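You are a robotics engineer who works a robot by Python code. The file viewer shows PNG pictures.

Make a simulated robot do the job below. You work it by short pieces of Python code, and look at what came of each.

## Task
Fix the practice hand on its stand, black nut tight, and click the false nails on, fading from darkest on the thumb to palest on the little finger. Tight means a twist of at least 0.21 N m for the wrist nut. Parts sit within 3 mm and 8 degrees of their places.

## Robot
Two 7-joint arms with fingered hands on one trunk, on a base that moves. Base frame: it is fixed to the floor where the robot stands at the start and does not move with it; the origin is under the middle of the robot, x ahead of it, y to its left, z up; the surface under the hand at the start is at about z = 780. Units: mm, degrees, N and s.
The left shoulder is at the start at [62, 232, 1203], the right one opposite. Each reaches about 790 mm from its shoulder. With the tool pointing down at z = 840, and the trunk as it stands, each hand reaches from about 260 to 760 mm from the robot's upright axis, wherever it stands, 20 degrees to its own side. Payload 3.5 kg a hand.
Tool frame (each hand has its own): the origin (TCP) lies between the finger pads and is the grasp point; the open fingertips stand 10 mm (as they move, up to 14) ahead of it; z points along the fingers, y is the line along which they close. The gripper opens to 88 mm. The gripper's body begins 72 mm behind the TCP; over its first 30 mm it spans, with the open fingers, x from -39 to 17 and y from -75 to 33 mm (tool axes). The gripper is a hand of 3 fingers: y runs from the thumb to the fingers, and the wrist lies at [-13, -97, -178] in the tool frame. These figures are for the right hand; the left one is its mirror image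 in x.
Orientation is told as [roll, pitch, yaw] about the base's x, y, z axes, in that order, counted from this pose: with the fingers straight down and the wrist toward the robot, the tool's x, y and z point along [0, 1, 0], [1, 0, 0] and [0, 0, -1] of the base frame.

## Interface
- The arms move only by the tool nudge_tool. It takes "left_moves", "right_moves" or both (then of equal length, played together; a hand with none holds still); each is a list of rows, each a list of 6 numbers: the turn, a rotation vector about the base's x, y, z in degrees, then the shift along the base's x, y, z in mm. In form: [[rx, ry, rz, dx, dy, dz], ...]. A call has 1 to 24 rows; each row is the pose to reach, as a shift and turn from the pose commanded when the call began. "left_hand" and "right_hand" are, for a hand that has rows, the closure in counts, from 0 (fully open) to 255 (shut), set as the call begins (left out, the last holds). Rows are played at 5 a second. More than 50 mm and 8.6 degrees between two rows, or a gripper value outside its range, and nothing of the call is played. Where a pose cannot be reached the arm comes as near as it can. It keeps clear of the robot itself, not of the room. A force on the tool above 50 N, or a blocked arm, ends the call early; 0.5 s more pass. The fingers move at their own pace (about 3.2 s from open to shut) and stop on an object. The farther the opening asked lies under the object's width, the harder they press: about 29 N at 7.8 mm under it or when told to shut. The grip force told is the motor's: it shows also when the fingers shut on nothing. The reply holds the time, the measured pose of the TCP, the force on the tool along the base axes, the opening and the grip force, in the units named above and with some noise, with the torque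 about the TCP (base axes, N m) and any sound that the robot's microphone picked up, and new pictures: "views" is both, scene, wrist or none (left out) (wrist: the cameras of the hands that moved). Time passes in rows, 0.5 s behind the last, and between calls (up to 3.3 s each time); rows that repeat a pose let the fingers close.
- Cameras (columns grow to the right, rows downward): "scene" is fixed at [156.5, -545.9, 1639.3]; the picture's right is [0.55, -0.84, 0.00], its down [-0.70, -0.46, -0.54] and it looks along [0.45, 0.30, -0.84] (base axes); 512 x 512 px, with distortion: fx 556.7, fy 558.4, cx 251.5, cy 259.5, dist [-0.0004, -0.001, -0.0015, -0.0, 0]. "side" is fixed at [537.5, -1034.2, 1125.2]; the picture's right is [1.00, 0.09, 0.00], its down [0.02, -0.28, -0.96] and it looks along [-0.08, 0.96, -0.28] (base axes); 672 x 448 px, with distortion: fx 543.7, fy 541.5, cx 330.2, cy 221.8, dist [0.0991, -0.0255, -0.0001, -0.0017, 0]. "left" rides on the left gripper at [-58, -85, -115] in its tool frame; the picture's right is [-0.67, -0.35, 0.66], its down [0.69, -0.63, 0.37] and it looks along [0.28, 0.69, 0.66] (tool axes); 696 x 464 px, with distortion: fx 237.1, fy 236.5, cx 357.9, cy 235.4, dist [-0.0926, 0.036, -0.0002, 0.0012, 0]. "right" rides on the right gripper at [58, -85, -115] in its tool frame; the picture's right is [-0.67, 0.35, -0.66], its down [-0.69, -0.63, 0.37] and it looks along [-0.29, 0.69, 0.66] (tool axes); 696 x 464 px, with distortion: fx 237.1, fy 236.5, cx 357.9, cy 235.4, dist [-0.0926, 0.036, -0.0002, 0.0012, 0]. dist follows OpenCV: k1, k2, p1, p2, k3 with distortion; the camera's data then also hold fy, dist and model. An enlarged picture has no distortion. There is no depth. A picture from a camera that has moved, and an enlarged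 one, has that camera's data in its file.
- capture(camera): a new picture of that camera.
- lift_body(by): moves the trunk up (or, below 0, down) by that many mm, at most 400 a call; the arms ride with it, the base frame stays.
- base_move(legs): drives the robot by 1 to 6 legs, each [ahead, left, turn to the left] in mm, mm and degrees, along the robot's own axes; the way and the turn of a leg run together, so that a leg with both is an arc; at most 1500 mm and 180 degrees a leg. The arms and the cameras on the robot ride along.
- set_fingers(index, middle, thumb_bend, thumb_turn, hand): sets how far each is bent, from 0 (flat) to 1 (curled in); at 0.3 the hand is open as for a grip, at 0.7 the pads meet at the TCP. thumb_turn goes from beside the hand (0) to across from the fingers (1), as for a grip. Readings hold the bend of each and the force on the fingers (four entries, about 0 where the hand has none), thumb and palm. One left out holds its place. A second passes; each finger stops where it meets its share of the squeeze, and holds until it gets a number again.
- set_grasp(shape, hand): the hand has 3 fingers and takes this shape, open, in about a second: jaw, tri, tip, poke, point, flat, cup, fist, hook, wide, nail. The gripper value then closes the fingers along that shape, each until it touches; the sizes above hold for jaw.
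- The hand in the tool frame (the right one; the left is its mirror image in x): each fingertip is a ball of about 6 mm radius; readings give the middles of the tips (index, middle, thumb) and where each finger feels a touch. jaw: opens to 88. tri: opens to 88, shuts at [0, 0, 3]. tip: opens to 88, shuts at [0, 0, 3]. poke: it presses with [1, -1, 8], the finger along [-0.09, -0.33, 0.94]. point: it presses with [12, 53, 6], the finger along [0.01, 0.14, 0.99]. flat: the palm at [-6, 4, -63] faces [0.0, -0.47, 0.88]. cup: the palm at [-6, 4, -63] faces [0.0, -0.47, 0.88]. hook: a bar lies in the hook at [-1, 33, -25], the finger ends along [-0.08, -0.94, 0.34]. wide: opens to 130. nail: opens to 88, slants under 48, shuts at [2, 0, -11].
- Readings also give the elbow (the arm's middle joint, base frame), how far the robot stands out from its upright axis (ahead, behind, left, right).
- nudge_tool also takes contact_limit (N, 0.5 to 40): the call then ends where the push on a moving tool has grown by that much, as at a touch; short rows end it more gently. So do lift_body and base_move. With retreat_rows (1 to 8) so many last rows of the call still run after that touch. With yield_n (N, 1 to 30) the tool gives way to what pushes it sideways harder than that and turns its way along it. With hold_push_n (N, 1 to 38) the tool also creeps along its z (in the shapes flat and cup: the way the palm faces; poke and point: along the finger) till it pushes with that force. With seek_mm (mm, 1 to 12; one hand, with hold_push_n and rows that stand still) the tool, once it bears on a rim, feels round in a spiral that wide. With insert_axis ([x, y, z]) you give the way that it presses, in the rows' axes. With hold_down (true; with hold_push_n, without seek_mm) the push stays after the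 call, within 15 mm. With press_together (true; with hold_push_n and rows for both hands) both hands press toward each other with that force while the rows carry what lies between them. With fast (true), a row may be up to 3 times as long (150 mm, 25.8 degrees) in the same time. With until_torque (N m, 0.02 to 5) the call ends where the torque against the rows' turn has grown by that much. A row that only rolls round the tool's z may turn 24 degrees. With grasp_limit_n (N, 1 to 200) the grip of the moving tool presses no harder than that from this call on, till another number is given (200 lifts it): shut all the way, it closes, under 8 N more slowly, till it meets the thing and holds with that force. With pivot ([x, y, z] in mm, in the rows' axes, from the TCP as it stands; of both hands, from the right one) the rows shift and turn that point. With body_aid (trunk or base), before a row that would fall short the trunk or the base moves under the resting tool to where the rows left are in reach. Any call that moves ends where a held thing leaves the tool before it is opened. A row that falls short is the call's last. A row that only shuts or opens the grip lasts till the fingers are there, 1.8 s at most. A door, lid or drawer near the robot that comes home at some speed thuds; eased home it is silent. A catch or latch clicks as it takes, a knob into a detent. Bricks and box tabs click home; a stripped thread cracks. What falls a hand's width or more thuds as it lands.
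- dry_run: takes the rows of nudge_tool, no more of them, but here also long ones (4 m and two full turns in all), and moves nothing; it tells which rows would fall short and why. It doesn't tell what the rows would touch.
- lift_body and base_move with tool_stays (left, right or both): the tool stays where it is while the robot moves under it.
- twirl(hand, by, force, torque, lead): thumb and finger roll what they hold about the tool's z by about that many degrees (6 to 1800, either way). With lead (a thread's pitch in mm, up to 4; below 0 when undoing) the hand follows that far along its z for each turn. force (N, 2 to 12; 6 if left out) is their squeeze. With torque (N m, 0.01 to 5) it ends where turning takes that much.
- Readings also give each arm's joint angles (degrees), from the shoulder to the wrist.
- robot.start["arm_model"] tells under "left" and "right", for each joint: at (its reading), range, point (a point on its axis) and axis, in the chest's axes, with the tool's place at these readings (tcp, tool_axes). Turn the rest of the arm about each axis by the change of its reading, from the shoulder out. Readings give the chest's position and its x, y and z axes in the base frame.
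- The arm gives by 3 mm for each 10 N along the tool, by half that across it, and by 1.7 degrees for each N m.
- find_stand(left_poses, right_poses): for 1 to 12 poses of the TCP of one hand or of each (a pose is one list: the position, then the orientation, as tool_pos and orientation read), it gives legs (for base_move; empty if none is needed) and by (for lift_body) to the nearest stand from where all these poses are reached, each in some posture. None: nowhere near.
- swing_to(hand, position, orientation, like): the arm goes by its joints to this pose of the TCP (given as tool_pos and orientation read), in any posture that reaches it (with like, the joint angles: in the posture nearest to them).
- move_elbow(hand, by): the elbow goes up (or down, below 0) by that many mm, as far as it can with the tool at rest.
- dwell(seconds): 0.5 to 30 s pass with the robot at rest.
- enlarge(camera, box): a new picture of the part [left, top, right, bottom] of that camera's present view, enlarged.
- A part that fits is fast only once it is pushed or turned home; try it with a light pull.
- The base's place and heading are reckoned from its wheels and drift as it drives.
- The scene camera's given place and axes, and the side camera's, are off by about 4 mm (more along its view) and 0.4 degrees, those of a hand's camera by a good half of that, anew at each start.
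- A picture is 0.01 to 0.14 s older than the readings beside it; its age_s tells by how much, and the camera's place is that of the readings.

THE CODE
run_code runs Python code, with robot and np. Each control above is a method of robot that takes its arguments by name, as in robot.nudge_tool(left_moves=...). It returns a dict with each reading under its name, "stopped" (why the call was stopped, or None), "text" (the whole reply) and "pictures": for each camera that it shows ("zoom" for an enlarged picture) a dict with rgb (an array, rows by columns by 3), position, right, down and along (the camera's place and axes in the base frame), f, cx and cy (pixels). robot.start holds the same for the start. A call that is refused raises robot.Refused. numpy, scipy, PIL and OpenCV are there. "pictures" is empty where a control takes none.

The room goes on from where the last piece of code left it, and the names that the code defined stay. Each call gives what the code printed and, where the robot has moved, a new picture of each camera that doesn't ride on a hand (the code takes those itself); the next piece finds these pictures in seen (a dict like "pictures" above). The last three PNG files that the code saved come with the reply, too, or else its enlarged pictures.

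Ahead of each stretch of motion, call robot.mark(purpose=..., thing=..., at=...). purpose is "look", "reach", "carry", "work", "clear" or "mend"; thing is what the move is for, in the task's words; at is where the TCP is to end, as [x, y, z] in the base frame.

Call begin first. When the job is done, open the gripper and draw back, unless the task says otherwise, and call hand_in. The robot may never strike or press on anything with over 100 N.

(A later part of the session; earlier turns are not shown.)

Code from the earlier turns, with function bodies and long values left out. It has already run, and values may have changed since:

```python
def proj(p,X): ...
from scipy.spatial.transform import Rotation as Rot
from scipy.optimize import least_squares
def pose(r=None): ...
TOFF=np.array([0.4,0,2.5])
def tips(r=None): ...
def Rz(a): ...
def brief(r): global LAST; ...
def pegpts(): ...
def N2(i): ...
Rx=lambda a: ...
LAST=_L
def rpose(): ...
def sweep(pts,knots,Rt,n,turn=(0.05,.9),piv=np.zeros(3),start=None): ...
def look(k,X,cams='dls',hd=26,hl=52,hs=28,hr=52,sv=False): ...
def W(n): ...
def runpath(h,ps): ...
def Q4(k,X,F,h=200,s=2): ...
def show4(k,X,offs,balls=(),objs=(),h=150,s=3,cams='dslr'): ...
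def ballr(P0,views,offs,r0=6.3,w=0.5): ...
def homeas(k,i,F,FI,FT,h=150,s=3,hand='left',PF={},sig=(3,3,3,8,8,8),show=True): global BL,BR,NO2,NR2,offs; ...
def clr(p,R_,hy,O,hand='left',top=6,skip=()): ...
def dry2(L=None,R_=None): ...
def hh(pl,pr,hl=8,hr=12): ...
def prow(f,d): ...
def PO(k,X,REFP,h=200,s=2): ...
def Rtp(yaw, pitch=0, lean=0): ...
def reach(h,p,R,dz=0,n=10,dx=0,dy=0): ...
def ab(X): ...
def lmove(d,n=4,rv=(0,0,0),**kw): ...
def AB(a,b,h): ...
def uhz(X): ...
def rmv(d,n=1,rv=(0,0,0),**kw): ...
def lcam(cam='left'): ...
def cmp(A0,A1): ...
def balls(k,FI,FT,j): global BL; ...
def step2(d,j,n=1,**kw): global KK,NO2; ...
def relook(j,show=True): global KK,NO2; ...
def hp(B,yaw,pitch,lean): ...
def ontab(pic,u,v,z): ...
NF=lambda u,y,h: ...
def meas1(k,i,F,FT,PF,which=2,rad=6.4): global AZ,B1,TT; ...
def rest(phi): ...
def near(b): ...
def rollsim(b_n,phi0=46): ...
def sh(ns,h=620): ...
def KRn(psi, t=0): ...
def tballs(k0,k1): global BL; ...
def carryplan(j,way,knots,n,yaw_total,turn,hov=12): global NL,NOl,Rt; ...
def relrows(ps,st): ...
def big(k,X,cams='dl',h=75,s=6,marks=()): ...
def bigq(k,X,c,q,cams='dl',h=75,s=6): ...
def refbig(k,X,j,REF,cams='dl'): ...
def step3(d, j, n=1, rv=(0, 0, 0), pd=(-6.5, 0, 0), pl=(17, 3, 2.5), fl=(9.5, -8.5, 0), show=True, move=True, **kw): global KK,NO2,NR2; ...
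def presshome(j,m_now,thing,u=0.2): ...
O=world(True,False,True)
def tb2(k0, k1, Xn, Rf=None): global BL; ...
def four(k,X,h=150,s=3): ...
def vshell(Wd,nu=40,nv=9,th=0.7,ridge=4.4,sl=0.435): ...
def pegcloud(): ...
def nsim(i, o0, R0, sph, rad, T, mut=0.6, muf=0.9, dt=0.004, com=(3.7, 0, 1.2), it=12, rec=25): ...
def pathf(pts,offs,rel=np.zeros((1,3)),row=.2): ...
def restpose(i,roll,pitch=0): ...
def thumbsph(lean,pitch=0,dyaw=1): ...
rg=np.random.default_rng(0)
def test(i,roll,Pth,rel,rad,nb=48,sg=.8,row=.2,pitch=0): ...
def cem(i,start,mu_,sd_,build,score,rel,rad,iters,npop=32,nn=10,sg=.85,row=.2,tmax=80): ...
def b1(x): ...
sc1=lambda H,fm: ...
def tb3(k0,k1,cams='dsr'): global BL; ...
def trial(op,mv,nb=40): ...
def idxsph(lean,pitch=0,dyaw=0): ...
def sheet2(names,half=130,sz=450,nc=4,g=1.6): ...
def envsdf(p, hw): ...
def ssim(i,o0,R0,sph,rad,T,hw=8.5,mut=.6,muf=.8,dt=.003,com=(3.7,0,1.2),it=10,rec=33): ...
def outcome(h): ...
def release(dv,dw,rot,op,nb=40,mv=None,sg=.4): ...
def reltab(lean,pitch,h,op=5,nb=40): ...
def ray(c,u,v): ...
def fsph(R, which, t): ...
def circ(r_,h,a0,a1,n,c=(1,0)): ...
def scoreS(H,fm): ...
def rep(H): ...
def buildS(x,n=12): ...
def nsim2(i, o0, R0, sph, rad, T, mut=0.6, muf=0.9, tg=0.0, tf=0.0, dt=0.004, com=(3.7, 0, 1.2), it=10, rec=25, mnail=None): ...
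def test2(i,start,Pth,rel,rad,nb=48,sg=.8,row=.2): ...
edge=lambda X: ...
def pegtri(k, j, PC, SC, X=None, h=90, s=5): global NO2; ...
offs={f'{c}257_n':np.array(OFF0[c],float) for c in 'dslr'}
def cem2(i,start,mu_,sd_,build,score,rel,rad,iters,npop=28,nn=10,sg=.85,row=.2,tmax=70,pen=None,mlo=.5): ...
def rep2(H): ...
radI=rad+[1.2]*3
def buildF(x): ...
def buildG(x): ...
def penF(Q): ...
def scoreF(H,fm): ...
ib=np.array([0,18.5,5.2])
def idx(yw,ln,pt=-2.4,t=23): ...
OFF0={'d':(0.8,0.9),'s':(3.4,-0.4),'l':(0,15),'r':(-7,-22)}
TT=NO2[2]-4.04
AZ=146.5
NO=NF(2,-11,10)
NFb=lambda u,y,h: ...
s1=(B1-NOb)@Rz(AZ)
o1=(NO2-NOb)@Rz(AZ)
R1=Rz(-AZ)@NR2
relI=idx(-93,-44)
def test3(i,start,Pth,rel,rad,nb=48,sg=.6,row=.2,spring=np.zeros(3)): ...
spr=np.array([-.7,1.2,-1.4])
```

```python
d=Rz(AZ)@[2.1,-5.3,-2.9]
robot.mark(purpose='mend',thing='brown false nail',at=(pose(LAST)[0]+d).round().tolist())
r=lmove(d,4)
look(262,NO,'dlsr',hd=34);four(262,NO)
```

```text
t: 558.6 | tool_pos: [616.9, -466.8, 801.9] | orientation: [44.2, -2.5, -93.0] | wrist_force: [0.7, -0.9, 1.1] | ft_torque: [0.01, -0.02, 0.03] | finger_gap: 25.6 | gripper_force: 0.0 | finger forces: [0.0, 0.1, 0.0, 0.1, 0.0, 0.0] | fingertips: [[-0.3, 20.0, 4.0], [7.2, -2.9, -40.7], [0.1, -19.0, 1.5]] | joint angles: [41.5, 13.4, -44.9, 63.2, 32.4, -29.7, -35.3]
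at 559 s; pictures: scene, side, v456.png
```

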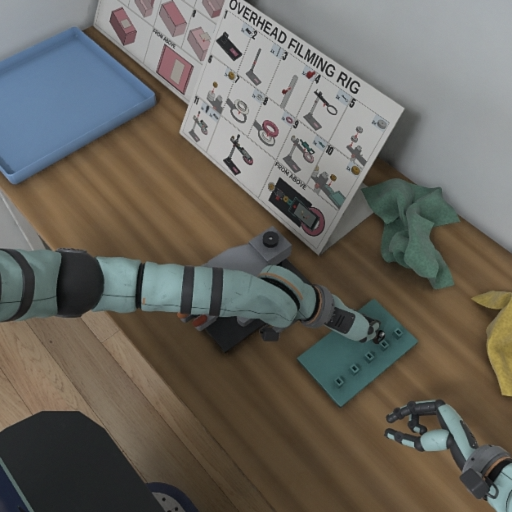

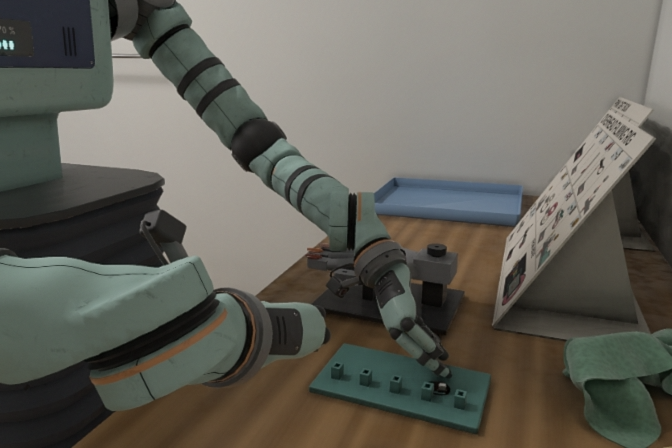

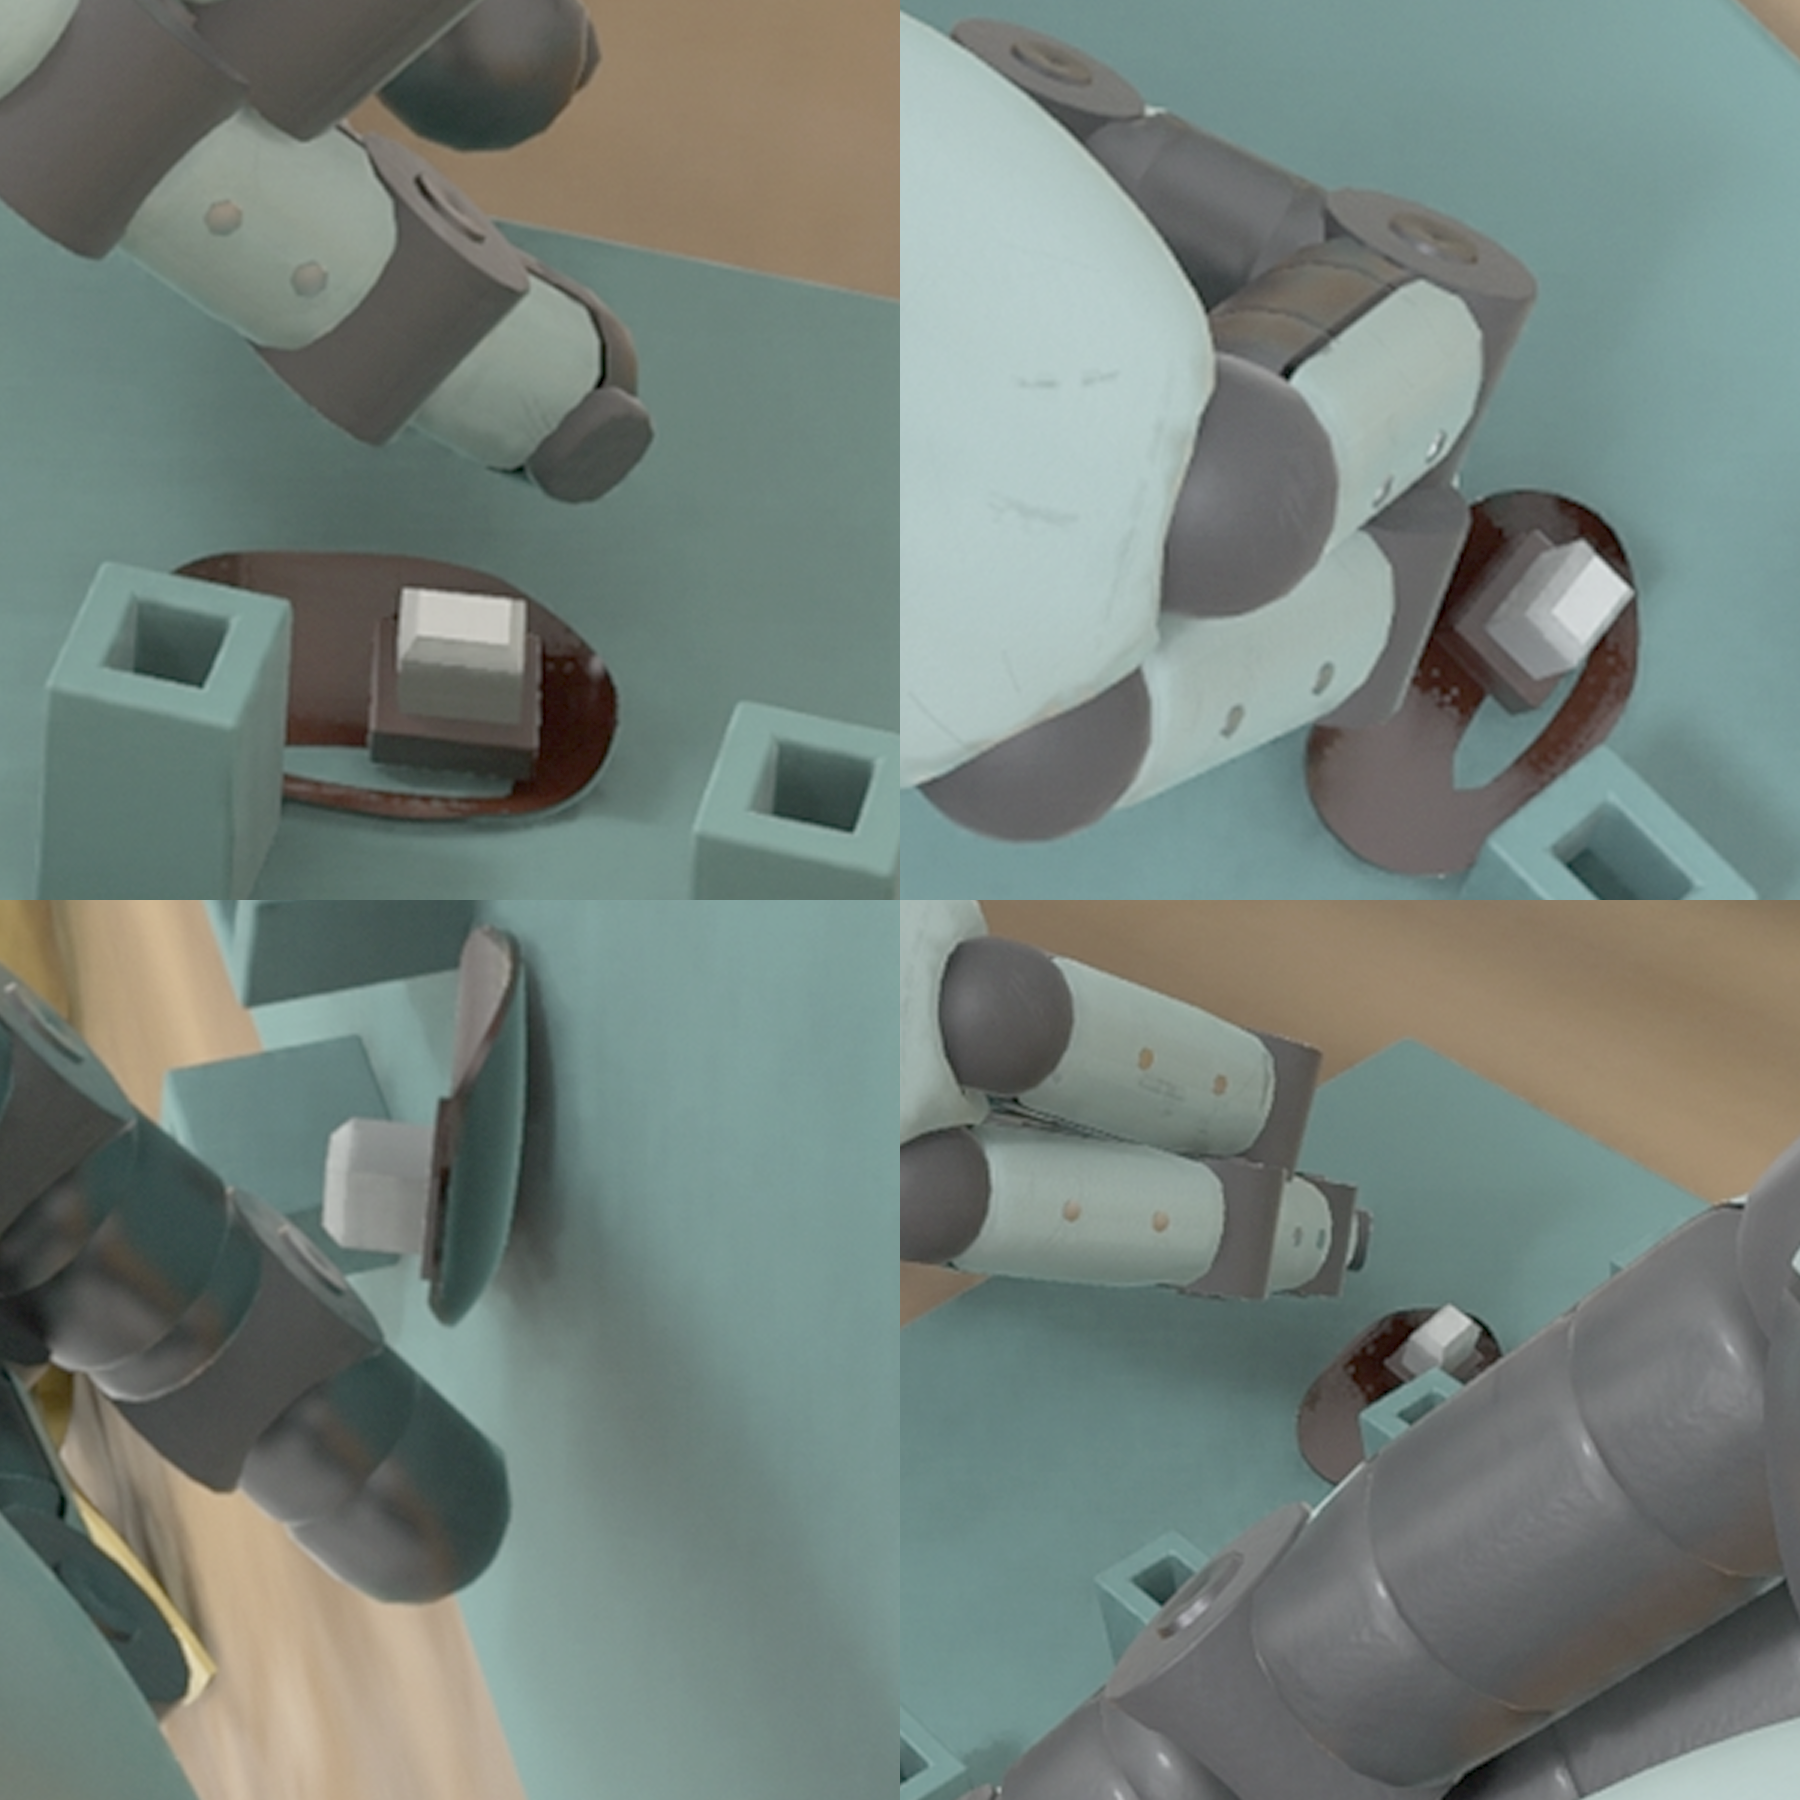

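```python
NO2=np.array([610.,-503,789.1]);NR2=Rz(180)@Rx(157)
F={'d':[(200,558),(260,552),(350,553),(450,565),(560,615),(605,665),(617,720),(595,775),(540,810),(450,820),(350,810)],
's':[(1490,497),(1530,491),(1580,505),(1620,545),(1640,630),(1630,685),(1600,735),(1470,860),(1420,876),(1360,860),(1320,820),(1306,770),(1315,730)],
'l':[(490,928),(515,955),(475,1300),(450,1325),(432,1300),(464,960)]}
PF={'d':[((416,590),(2.4,1.25,-6)),((514,591),(-2.4,1.25,-6)),((517,640),(-2.4,-1.25,-6)),((416,637),(2.4,-1.25,-6)),((398,670),(3.2,-2.05,-4.75)),((525,673),(-3.2,-2.05,-4.75))],
's':[((1604,567),(-2.4,1.25,-6)),((1634,594),(-2.4,-1.25,-6)),((1582,643),(2.4,-1.25,-6)),((1552,616),(2.4,1.25,-6))]}
PFo={'d':[(402,590),(460,589),(525,602),(526,670),(398,670)],'l':[(324,1200),(328,1140),(350,1119),(400,1121),(345,1249),(400,1252)],'s':[(1583,540),(1634,594)]}
homeas(262,2,F,None,None,PF=PFo,sig=(5,5,3,10,10,10),show=False)
b=ballr(tips()[0],Q4(262,NO,{'l':[(510,1510),(500,1560),(460,1595),(410,1604),(360,1590),(500,1455)]},150,3),offs,5.72,1.5);print(b,tips())
print(NO2,Rot.from_matrix(NR2).as_euler('xyz',degrees=True),offs)
show4(262,NO,offs,[b[0]],[NO2+N2(2)@NR2.T,NO2+pegpts()@NR2.T]+[O[n][0]+np.array([[a,b_,c] for a in(1,-1) for b_ in(1,-1) for c in(1,-1)])*O[n][2]@O[n][1].T for n in('post3','post4')],150,3,cams='dsl')
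```

```text
nail [-2.98 -0.48 -0.51 -0.78 -2.83  6.5 ] peg tip [-2.68 -0.53 -6.5 ] cost 17.6 {'d262_n': [1.9, 0.8], 's262_n': [2.7, 0.4], 'l262_n': [-12.5, 9.0]}
nail in left tool [-10.92  36.9    8.19] [145.17 -18.65  57.79]
nail in right tool [-56.79 186.74  63.68] [-72.96  61.97 117.92]
(array([ 622.89, -488.65,  795.22]), np.float64(5.7), np.float64(0.17)) [[ 620.64 -486.77  797.54]
 [ 596.21 -460.91  833.78]
 [ 621.32 -447.69  797.93]]
[ 612.98 -503.64  789.38] [156.38   0.08 172.91] {'d262_n': array([1.87, 0.8 ]), 's262_n': array([2.65, 0.45]), 'l262_n': array([-12.46,   9.  ])}
at 559 s; pictures: v457.png
```

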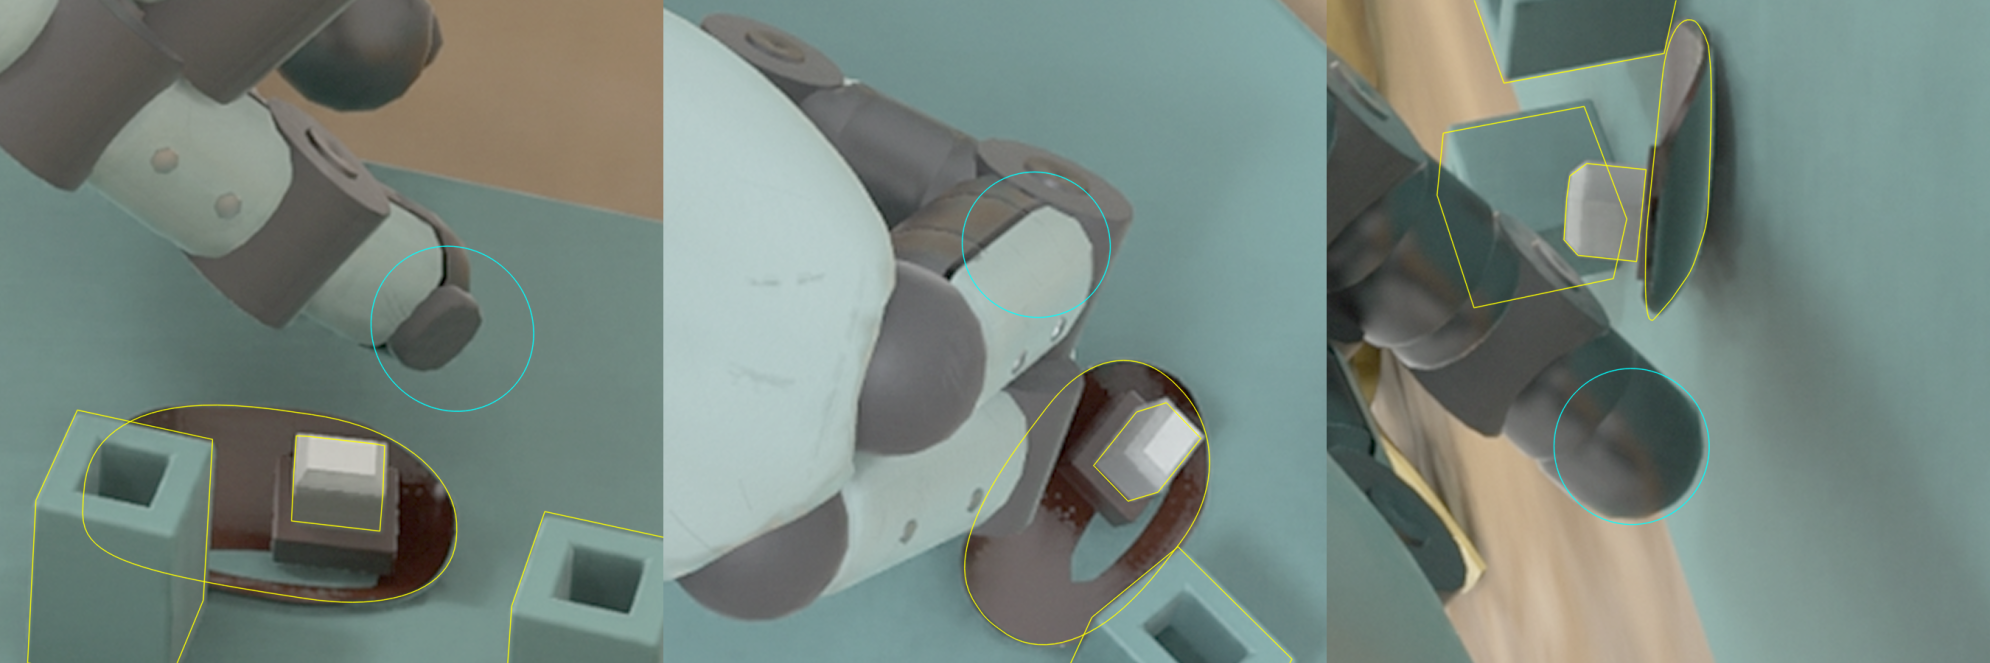

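```python
def cornerfit(k,X,PF,o,R,osig=.6,h=150,s=3):
    px=Q4(k,X,{c:[a for a,b in v] for c,v in PF.items()},h,s);ns=list(px)
    def f(x):
        R_=Rot.from_rotvec(np.radians(x[3:6])).as_matrix()@R;res=[x[:6]*.01]
        for j,n in enumerate(ns):
            Lc=np.array([b for a,b in PF[n[0]]]);of=x[6+2*j:8+2*j]
            res+=[((proj(W(n),o+x[:3]+Lc@R_.T)+of-px[n])/.5).ravel(),(of-OFF0[n[0]])/(osig if n[0] in 'ds' else 10)]
        return np.concatenate(res)
    s_=least_squares(f,np.zeros(6+2*len(ns)));x=s_.x;print('max res',np.abs(s_.fun).max().round(2),x[6:].round(1))
    return o+x[:3],Rot.from_rotvec(np.radians(x[3:6])).as_matrix()@R
o_,R_=cornerfit(262,NO,PF,NO2,NR2);print(o_,Rot.from_matrix(R_).as_euler('xyz',degrees=True))
NO2,NR2=o_,R_
F={'d':[(200,558),(260,552),(350,553),(450,565),(560,615),(605,665),(617,720),(595,775),(540,810),(450,820),(350,810)],
's':[(1490,497),(1530,491),(1580,505),(1620,545),(1640,630),(1630,685),(1600,735),(1470,860),(1420,876),(1360,860),(1320,820),(1306,770),(1315,730)]}
homeas(262,2,F,None,None,PF={c:PFo[c] for c in 'ds'},sig=(2,2,2,3,3,3),show=False)
print(NO2,Rot.from_matrix(NR2).as_euler('xyz',degrees=True),offs)
postc=lambda n:O[n][0]+np.array([[a,b_,c] for a in(1,-1) for b_ in(1,-1) for c in(1,-1)])*O[n][2]@O[n][1].T
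show4(262,NO,offs,[],[NO2+N2(2)@NR2.T,NO2+pegpts()@NR2.T]+[postc(n) for n in('post3','post4')],150,3,cams='ds')
```

```text
max res 6.1 [1.7 0.4 2.9 0.6]
[ 614.01 -503.46  789.74] [149.71   6.97 169.04]
nail [ 1.   -0.44  0.1   5.65  7.25 -0.07] peg tip [ 0.24  0.15 -5.82] cost 19.0 {'d262_n': [1.5, 0.6], 's262_n': [3.0, 0.5]}
nail in left tool [-10.95  36.86   8.26] [144.87 -19.01  56.61]
nail in right tool [-56.84 186.79  63.74] [-72.59  60.88 118.71]
[ 613.02 -503.61  789.31] [155.61   0.73 172.75] {'d262_n': array([1.5 , 0.58]), 's262_n': array([2.97, 0.49])}
at 559 s; pictures: v458.png
```

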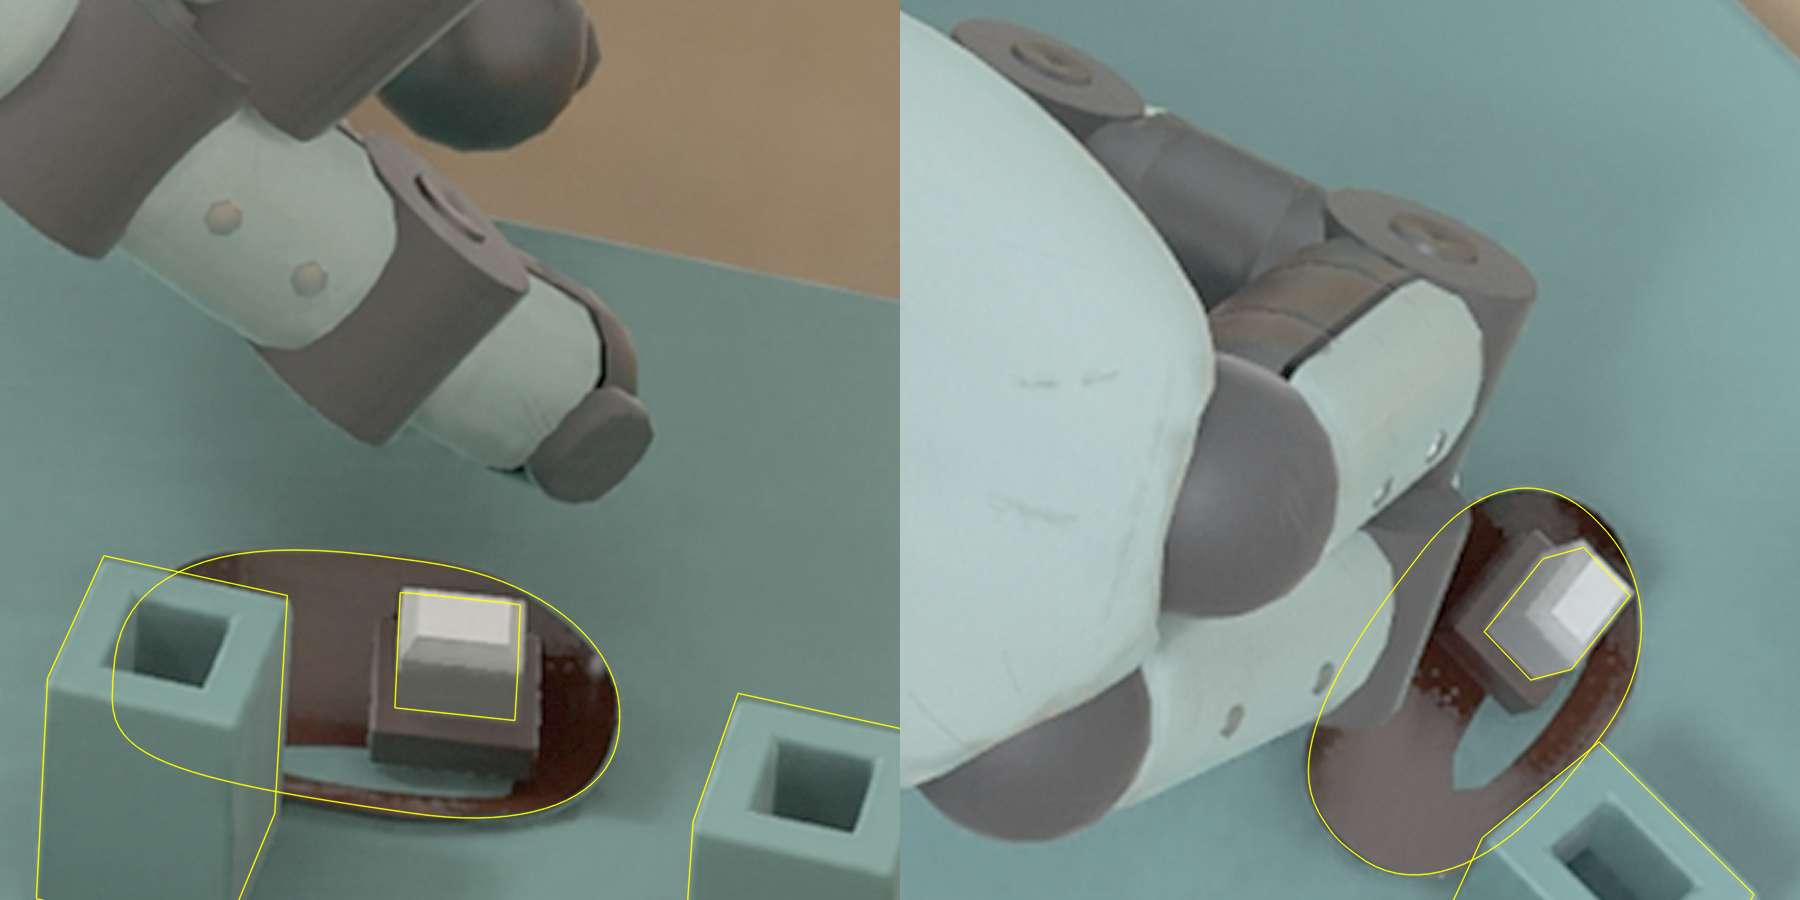

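```python
AZ=176.5;NOb=np.r_[613.0,-503.6,TT]
relI=idx(-90,-12);print(relI.round(1))
st=restpose(2,-156.5);print(st[0],(st[0]+st[1]@[2.1,-7.87,.6]),(st[0]+st[1]@[2.1,7.87,.98]))
for nm,pth in {'a':[(2.5,15,8),(2.5,13,8.3),(2.5,10,11),(2.5,5,14.5),(2.5,-2,16),(2.5,-6,16)],
 'b':[(2.5,15,8),(2.5,13,8),(2.5,9,9.5),(2.5,3,12.5),(2.5,-4,15),(2.5,-10,15)],
 'c':[(2.5,15,8),(2.5,13,8),(2.5,10.5,12),(2.5,6,16),(2.5,-1,18),(2.5,-6,18)]}.items():
    H,fm,of,pr=test2(2,st,np.array(pth),relI,radI,nb=48,sg=.6)
    print(nm);rep2(H);print(np.percentile(fm,[50,90]),np.median(H[:,:,3],1).round())
    ok=np.abs(H[-1,:,3])<70;print('ok mean',np.c_[of,pr][ok].mean(0).round(2),'bad',np.c_[of,pr][~ok].mean(0).round(2))
```

```text
[[ 0.   0.   0. ]
 [ 1.   2.2  5.5]
 [ 2.   4.4 11. ]
 [-3.9  3.8 -4.9]
 [ 1.   4.1 -5.9]
 [-1.5  4.  -5.6]
 [-3.8  4.2 -2.1]
 [ 2.   4.6 -3.4]
 [-0.6  5.  -1.1]]
[0.   0.   4.04] [2.1  7.46 6.62] [ 2.1  -6.83 -0.  ]
a
  side- 0.75 az [0. 1. 2. 2. 7.] pos [  0.8 -16.4] [0.3 0.8] roll -43.0
  flip 0.21 az [-0. -0.  0.  1.  9.] pos [-0.  -1.2] [0.1 1.5] roll -157.0
[0.12 0.25] [-157. -156. -152. -146. -137. -127. -113.  -98.  -89.  -80.  -42.  -43.  -43.  -43.  -43.]
ok mean [-0.06 -0.03 -0.32  1.03  1.24  0.77  4.64  2.12] bad [0.07 0.45 0.46 0.87 1.15 0.73 4.4  2.39]
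b
  side- 0.69 az [ 1.  3.  4.  5. 13.] pos [  1.5 -21. ] [0.7 1.3] roll -43.0
  flip 0.1 az [2. 2. 3. 3. 3.] pos [ 0.  -9.4] [0.1 0.8] roll -127.0
[0.18 0.27] [-157. -156. -154. -150. -144. -136. -124. -108.  -94.  -80.  -42.  -43.  -43.  -43.  -43.]
ok mean [-0.22 -0.02 -0.04  0.98  1.25  0.78  4.47  2.31] bad [ 0.01 -0.26 -0.11  0.74  1.34  0.78  5.37  2.22]
c
  side- 0.65 az [ 1.  1.  1.  2. 18.] pos [  0.6 -14.7] [0.6 0.4] roll -43.0
  flip 0.35 az [-0. -0. -0. -0.  1.] pos [ 0.  -0.1] [0.  0.4] roll -157.0
[0.05 0.07] [-157. -156. -148. -142. -131. -122. -109.  -95.  -86.  -69.  -41.  -42.  -43.  -44.  -43.]
ok mean [-0.07 -0.36 -0.1   0.93  1.27  0.83  3.79  1.99] bad [0.12 0.31 0.41 0.93 1.16 0.74 4.03 2.23]
at 559 s; pictures: none, as the robot has not moved
```

```python
def buildL(x):
    h0=7.7
    return np.array([(x[0],15,h0),(x[0],x[1],h0+max(0,x[2])),(x[0],x[3],x[4]),(x[0],x[5],x[6]),(x[0],x[7],x[8]),(x[0],x[9],x[10])])
def scoreL(H,fm):
    ro=H[-1,:,3];return (np.abs(ro+25)<35)*(1-.005*np.abs(H[-1,:,5])-.01*np.maximum(0,-H[-1,:,1]-16))-.1*np.minimum(fm,2)
mu0=np.array([3,12.5,.3,9.5,10.3,4.5,13.8,-2,15.8,-7,15.5]);sd0=np.array([.5,.8,.4,.8,.8,1,.8,1,.8,1,.8])
muL,sdL=cem2(2,st,mu0,sd0,buildL,scoreL,relI,radI,6,npop=24,nn=10,sg=.55,tmax=80);print(buildL(muL).round(1))
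```

```text
0 0.58 0.53 0.65 4
1 0.68 0.53 0.79 8
2 0.68 0.55 0.68 12
3 0.68 0.53 0.72 16
4 0.68 0.58 0.68 20
5 0.68 0.66 0.71 24
[[ 2.9 15.   7.7]
 [ 2.9 11.9  7.7]
 [ 2.9  9.4 10.8]
 [ 2.9  5.  13.8]
 [ 2.9 -1.1 15.9]
 [ 2.9 -7.7 16.5]]
at 559 s; pictures: none, as the robot has not moved
```

```python
O['brown']=[np.r_[NFb(4.8,0,0)[:2],TT+5.2],Rz(AZ),np.array([13.6,7.6,5.2])]
print(ib,tips(),pose(LAST)[0])
ibn=np.array([-.3,20,4.0])+TOFF;print(ibn)
for yw,ln in((-93,-12),(-88,-12),(-98,-12),(-93,-18),(-85,-18)):
    Rt=Rtp(yw,-2.4,ln)
    ps=sweep([NFb(-4,-12,19),NFb(0,4,21),NFb(0,11,15)],[0,.3,.7,1],Rt,10,piv=ib)
    print(yw,ln,runpath('left',ps));print([clr(p,R,19,O,top=1)[0] for p,R in ps]);
    p=NFb(2.5,15,7.5)-Rt@ib;print(clr(p,Rt,19,O),hh([(p,Rt)],[rpose()]))
```

```text
[ 0.  18.5  5.2] [[ 620.64 -486.77  797.54]
 [ 596.21 -460.91  833.78]
 [ 621.32 -447.69  797.93]] [ 616.9 -466.8  801.9]
[ 0.1 20.   6.5]
-93 -12 err 0 minmg 19 endmg 19 zw 934 q [ 64.   1. -36.  21.  89. -51. -63.] elb [ 378. -233. 1084.] wr [ 593. -391.  977.]
[(3.9, 'inail', 'brown'), (2.6, 'inail', 'brown'), (2.1, 'inail', 'brown'), (2.2, 'inail', 'brown'), (3.0, 'inail', 'brown'), (3.6, 'inail', 'brown'), (4.2, 'inail', 'brown'), (2.5, 'i0', 'brown'), (1.2, 'i0', 'brown'), (0.4, 'i0', 'brown')]
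[(-2.3, 'tnail', 'tray'), (-0.1, 't0', 'tray'), (0.6, 'inail', 'tray'), (0.8, 'ij', 'post3'), (1.4, 'i0', 'tray'), (1.5, 'i0', 'post3')] [113]
-88 -12 err 0 minmg 27 endmg 27 zw 934 q [ 60.   4. -39.  31.  80. -49. -49.] elb [ 376. -214. 1066.] wr [ 582. -393.  977.]
[(3.9, 'inail', 'brown'), (2.6, 'inail', 'brown'), (2.1, 'inail', 'brown'), (2.2, 'inail', 'brown'), (3.1, 'inail', 'brown'), (3.6, 'inail', 'brown'), (4.3, 'inail', 'brown'), (2.5, 'i0', 'brown'), (1.2, 'i0', 'brown'), (0.5, 'i0', 'brown')]
[(-2.3, 'tnail', 'tray'), (-0.1, 't0', 'tray'), (0.6, 'inail', 'tray'), (1.2, 'ij', 'post3'), (1.4, 'i0', 'tray'), (1.7, 'i0', 'post3')] [112]
-98 -12 err 5 minmg 9 endmg 9 zw 934 q [ 68.  -0. -39.  11. 101. -53. -75.] elb [ 378. -250. 1101.] wr [ 599. -387.  978.]
[(3.9, 'inail', 'brown'), (2.6, 'inail', 'brown'), (2.0, 'inail', 'brown'), (2.2, 'inail', 'brown'), (3.0, 'inail', 'brown'), (3.5, 'inail', 'brown'), (4.1, 'inail', 'brown'), (2.5, 'i0', 'brown'), (1.1, 'i0', 'brown'), (0.3, 'i0', 'brown')]
[(-2.3, 'tnail', 'tray'), (-0.1, 't0', 'tray'), (0.6, 'inail', 'tray'), (0.7, 'ij', 'post3'), (1.2, 'i0', 'post3'), (1.4, 'i0', 'tray')] [115]
-93 -18 err 0 minmg 29 endmg 29 zw 934 q [ 58.   6. -42.  37.  80. -46. -53.] elb [ 375. -200. 1057.] wr [ 574. -390.  973.]
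[(3.9, 'inail', 'brown'), (2.6, 'inail', 'brown'), (2.1, 'inail', 'brown'), (2.2, 'inail', 'brown'), (3.1, 'inail', 'brown'), (3.6, 'inail', 'brown'), (4.2, 'inail', 'brown'), (2.5, 'i0', 'brown'), (1.1, 'i0', 'brown'), (0.4, 'i0', 'brown')]
[(-2.4, 'tnail', 'tray'), (-0.2, 'ij', 'post3'), (-0.1, 't0', 'tray'), (0.4, 'inail', 'tray'), (0.8, 'i0', 'post3'), (1.4, 'i0', 'tray')] [108]
-85 -18 err 0 minmg 29 endmg 29 zw 934 q [ 55.   6. -42.  44.  65. -45. -35.] elb [ 368. -192. 1044.] wr [ 557. -396.  973.]
[(3.9, 'inail', 'brown'), (2.6, 'inail', 'brown'), (2.1, 'inail', 'brown'), (2.3, 'inail', 'brown'), (3.1, 'inail', 'brown'), (3.6, 'inail', 'brown'), (4.2, 'inail', 'brown'), (2.5, 'i0', 'brown'), (1.1, 'i0', 'brown'), (0.4, 'i0', 'brown')]
[(-2.4, 'tnail', 'tray'), (-0.1, 't0', 'tray'), (0.2, 'ij', 'post3'), (0.4, 'inail', 'tray'), (1.1, 'i0', 'post3'), (1.4, 'i0', 'tray')] [106]
at 559 s; pictures: none, as the robot has not moved
```

```python
Rt=Rtp(-86,3.5,-14);ib=np.array([0,19.8,5.6])
ps=sweep([NFb(-4,-12,19.5),NFb(0,5,21.5),NFb(0,13,15.5)],[0,.3,.7,1],Rt,10,piv=ib)
print(runpath('left',ps));print([clr(p,R,19.8,O,top=1)[0] for p,R in ps]);print(dry2(ps))
```

```text
err 0 minmg 25 endmg 25 zw 934 q [ 61.   2. -39.  32.  69. -52. -38.] elb [ 373. -223. 1069.] wr [ 573. -414.  988.]
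[(3.4, 'inail', 'brown'), (2.8, 'inail', 'brown'), (2.8, 'inail', 'brown'), (2.9, 'inail', 'brown'), (3.7, 'inail', 'brown'), (4.2, 'inail', 'brown'), (4.8, 'inail', 'brown'), (3.5, 'i0', 'brown'), (2.4, 'i0', 'brown'), (1.9, 'i0', 'brown')]
every row is in reach
at 559 s; pictures: scene, side
```

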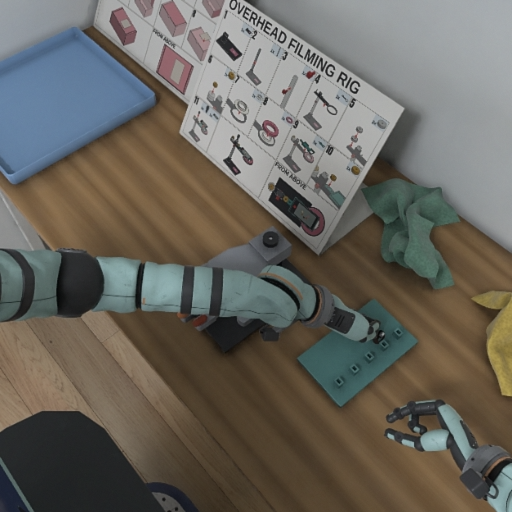

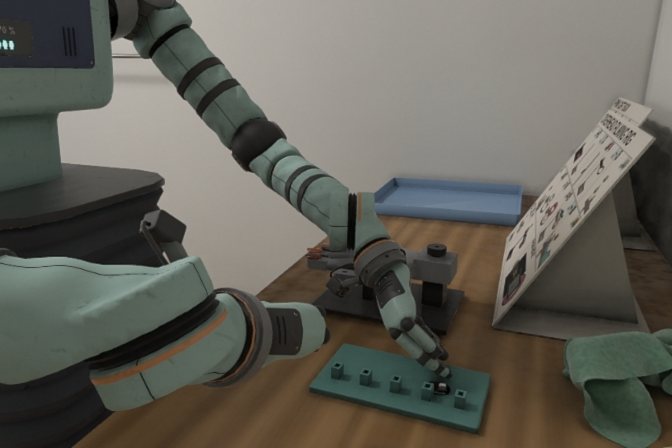

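```python
st0=pose(LAST)
ps=sweep([NFb(-4,-12,21),NFb(0,5,23),NFb(0,13,16.5)],[0,.3,.7,1],Rt,10,piv=ib,start=st0)
robot.mark(purpose='mend',thing='brown false nail',at=ps[-1][0].round().tolist())
r=robot.nudge_tool(left_moves=relrows(ps,st0));brief(r)
NO=NFb(0,0,7);OFF0['d']=(1.3,.6);OFF0['s']=(3,.3)
look(263,NO,'dlsr',hd=34);four(263,NO)
```

```text
t: 561.3 | tool_pos: [611.9, -497.2, 807.4] | orientation: [14.2, 3.7, -85.9] | wrist_force: [0.4, 0.9, -1.1] | ft_torque: [-0.02, -0.03, 0.0] | finger_gap: 25.7 | gripper_force: 0.0 | finger forces: [0.0, 0.0, 0.0, 0.0, 0.0, 0.0] | fingertips: [[-0.3, 20.0, 4.0], [7.2, -2.9, -40.7], [0.1, -19.0, 1.5]] | joint angles: [60.4, 3.4, -40.3, 34.8, 69.2, -52.7, -35.9]
at 561 s; pictures: scene, side, v459.png
```

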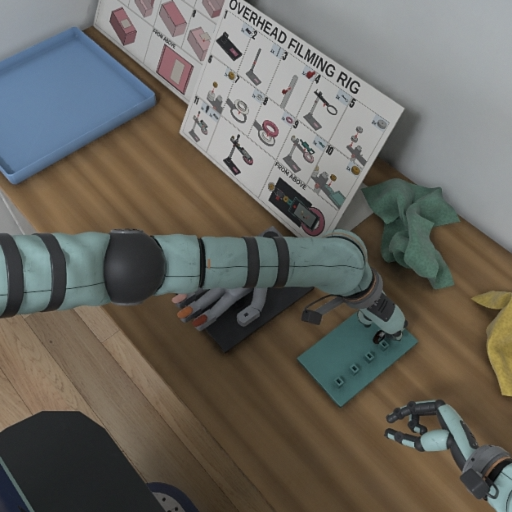

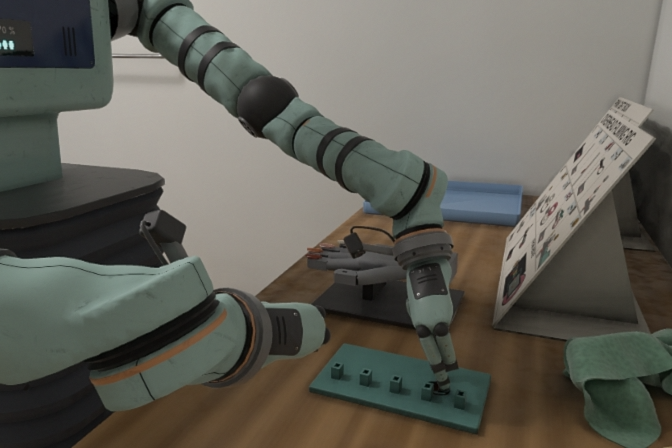

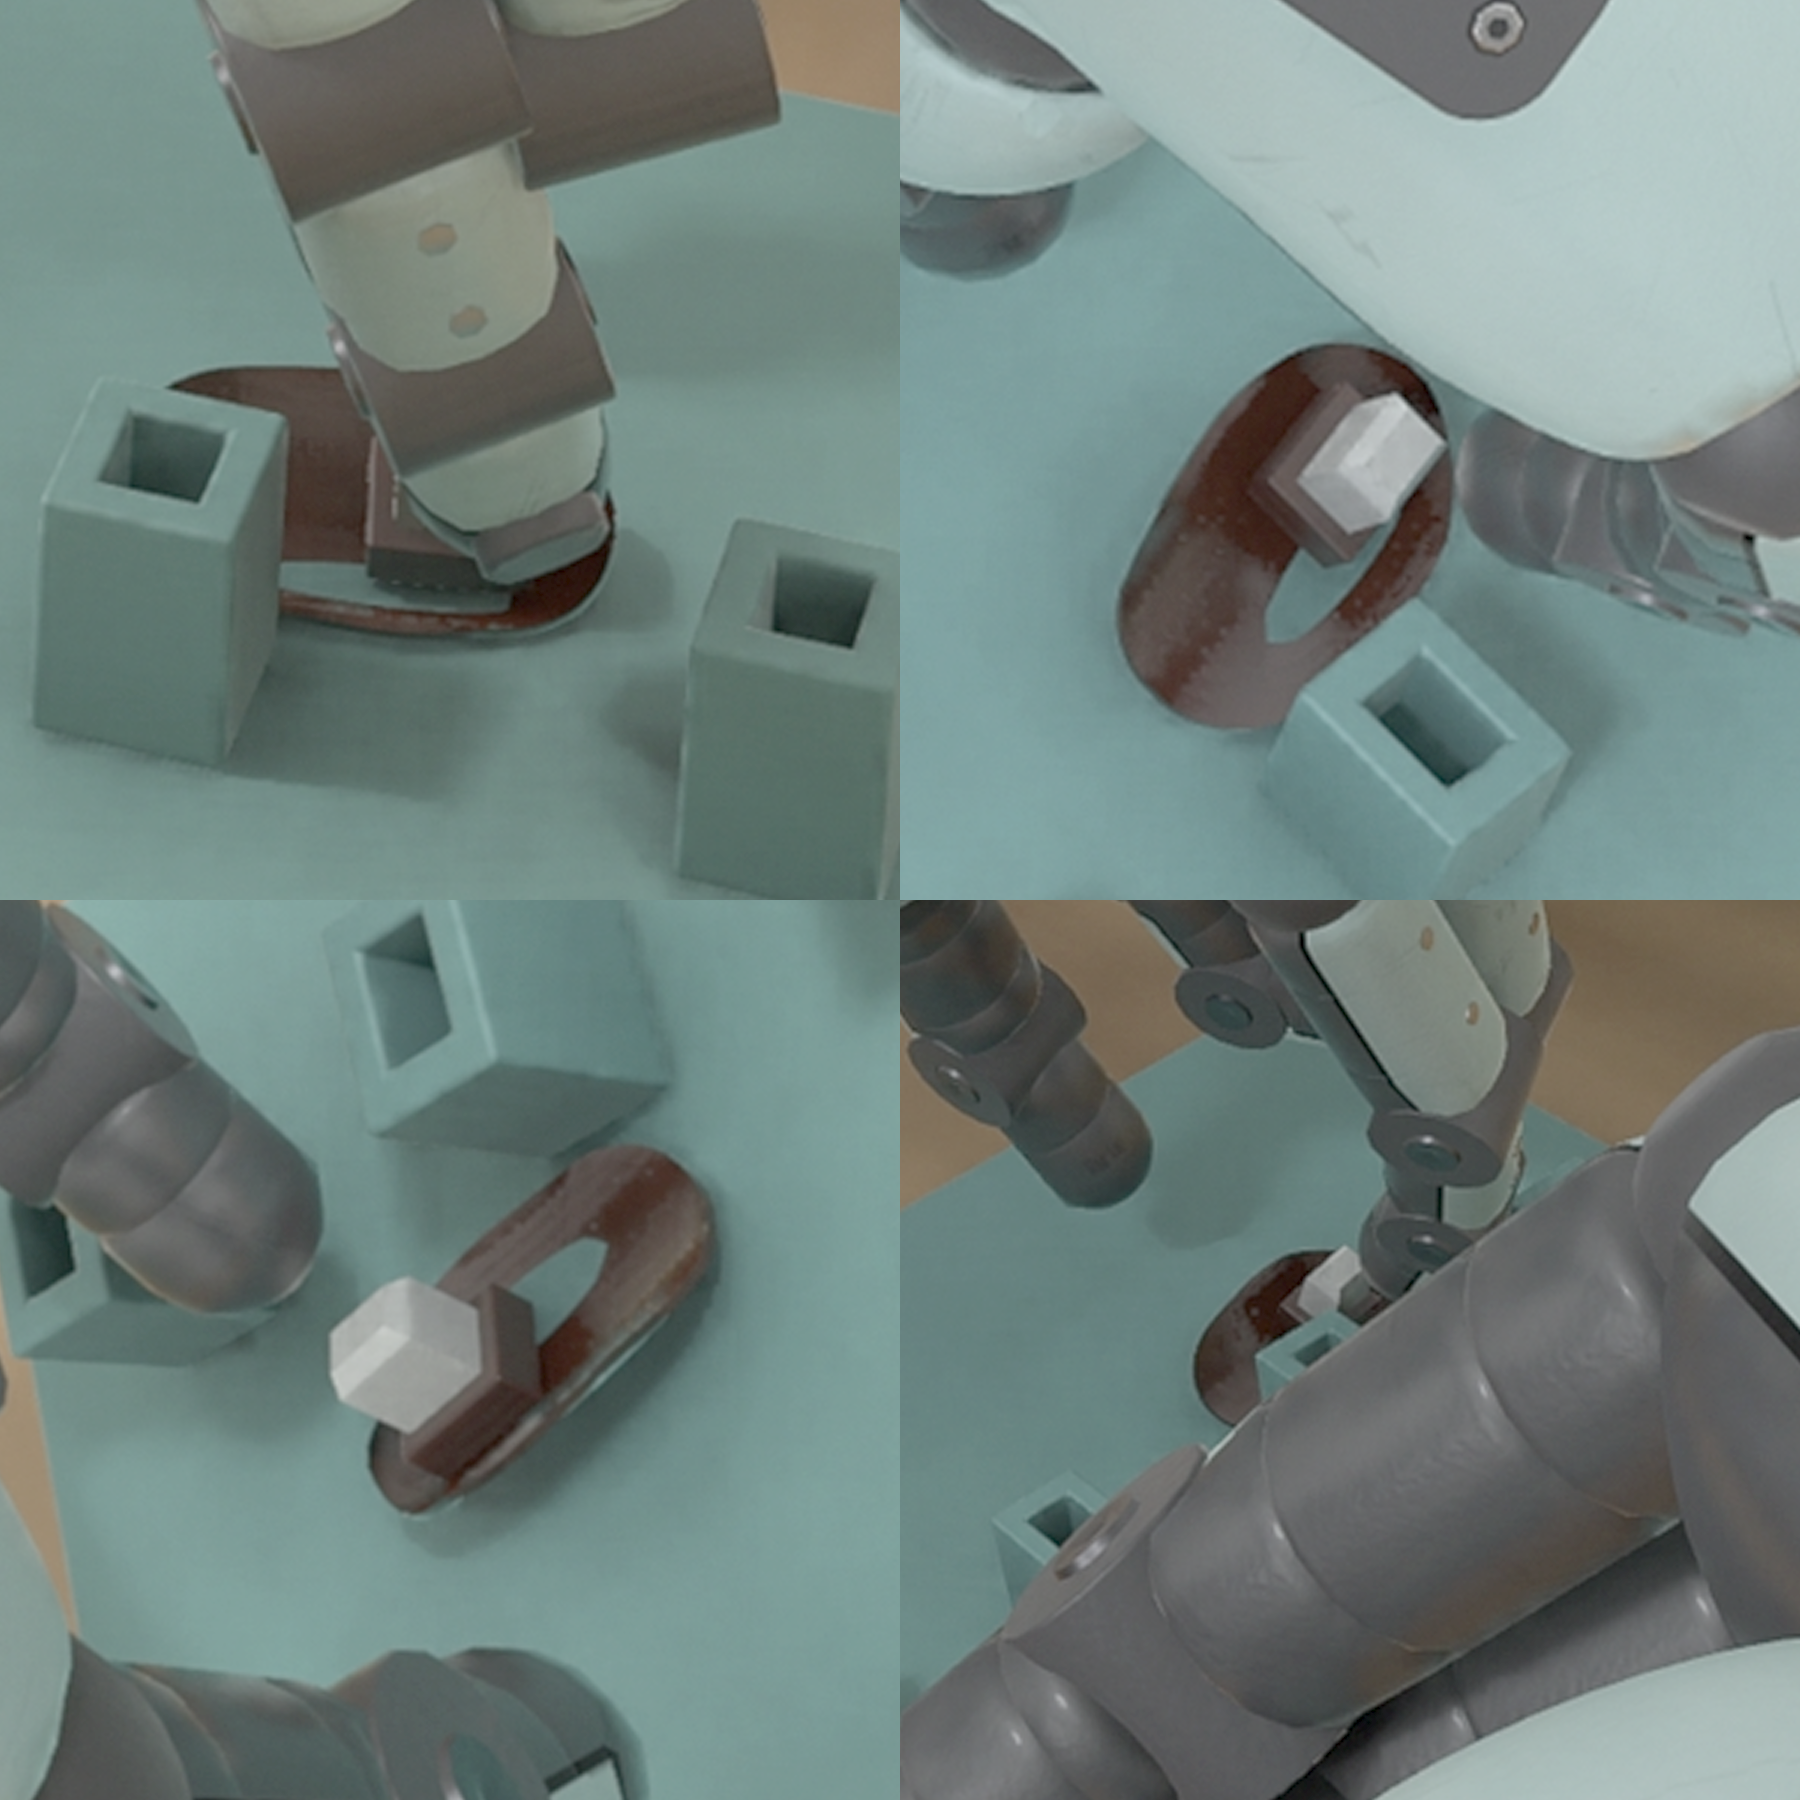

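```python
F={'d':[(195,373),(260,366),(615,530),(595,588),(540,628),(450,638),(350,629)],
's':[(1300,355),(1345,343),(1400,358),(1432,392),(1451,480),(1441,540),(1240,729),(1180,716),(1135,675),(1118,620),(1135,560),(1180,475),(1240,395)],
'l':[(635,1146),(685,1166),(716,1220),(705,1275),(460,1487),(410,1514),(378,1490),(368,1455),(480,1240),(560,1175)]}
PFo={'s':[(1396,393),(1446,441),(1388,523),(1346,535),(1299,484),(1354,405)],'l':[(407,1277),(332,1332),(330,1372),(340,1398),(410,1431),(481,1372),(478,1310),(385,1285)]}
homeas(263,2,F,None,None,PF=PFo,sig=(3,3,3,8,8,8),show=False)
FI={'s':[(1458,475),(1465,440),(1480,415),(1467,520),(1495,555)],'l':[(322,1205),(320,1250),(290,1295),(220,1314),(165,1300),(308,1165)],'d':[(420,522),(450,548),(609,450)]}
b=ballr(tips()[0],Q4(263,NO,FI,150,3),offs,5.72,1.5);B1=b[0];print(b,tips())
print(NO2,Rot.from_matrix(NR2).as_euler('xyz',degrees=True),offs)
toF=lambda X:(X-NOb)@Rz(AZ)
print('ball',toF(B1),'nail',toF(NO2),'in tool',(B1-pose()[0])@pose()[1])
show4(263,NO,offs,[b[0]],[NO2+N2(2)@NR2.T,NO2+pegpts()@NR2.T]+[postc(n) for n in('post3','post4')],150,3,cams='dsl')
```

```text
nail [ 0.11 -0.14 -0.07  0.29 -0.54  0.29] peg tip [ 0.16 -0.11 -6.07] cost 23.7 {'d263_n': [0.9, 1.3], 's263_n': [2.9, -0.5], 'l263_n': [-14.8, 7.2]}
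nail in left tool [-4.1   8.38 17.2 ] [159.52 -19.19  14.16]
nail in right tool [-56.71 186.68  63.76] [-71.74  61.15 118.92]
(array([ 613.78, -514.74,  799.37]), np.float64(5.68), np.float64(0.23)) [[ 615.21 -515.95  799.95]
 [ 610.23 -496.26  846.49]
 [ 612.31 -477.29  804.94]]
[ 612.89 -503.75  789.31] [155.9    1.11 172.27] {'d263_n': array([0.92, 1.27]), 's263_n': array([ 2.86, -0.5 ]), 'l263_n': array([-14.82,   7.16])}
ball [-1.46 11.07 14.3 ] nail [0.1  0.16 4.24] in tool [-1.36 18.73  6.82]
at 561 s; pictures: v460.png
```

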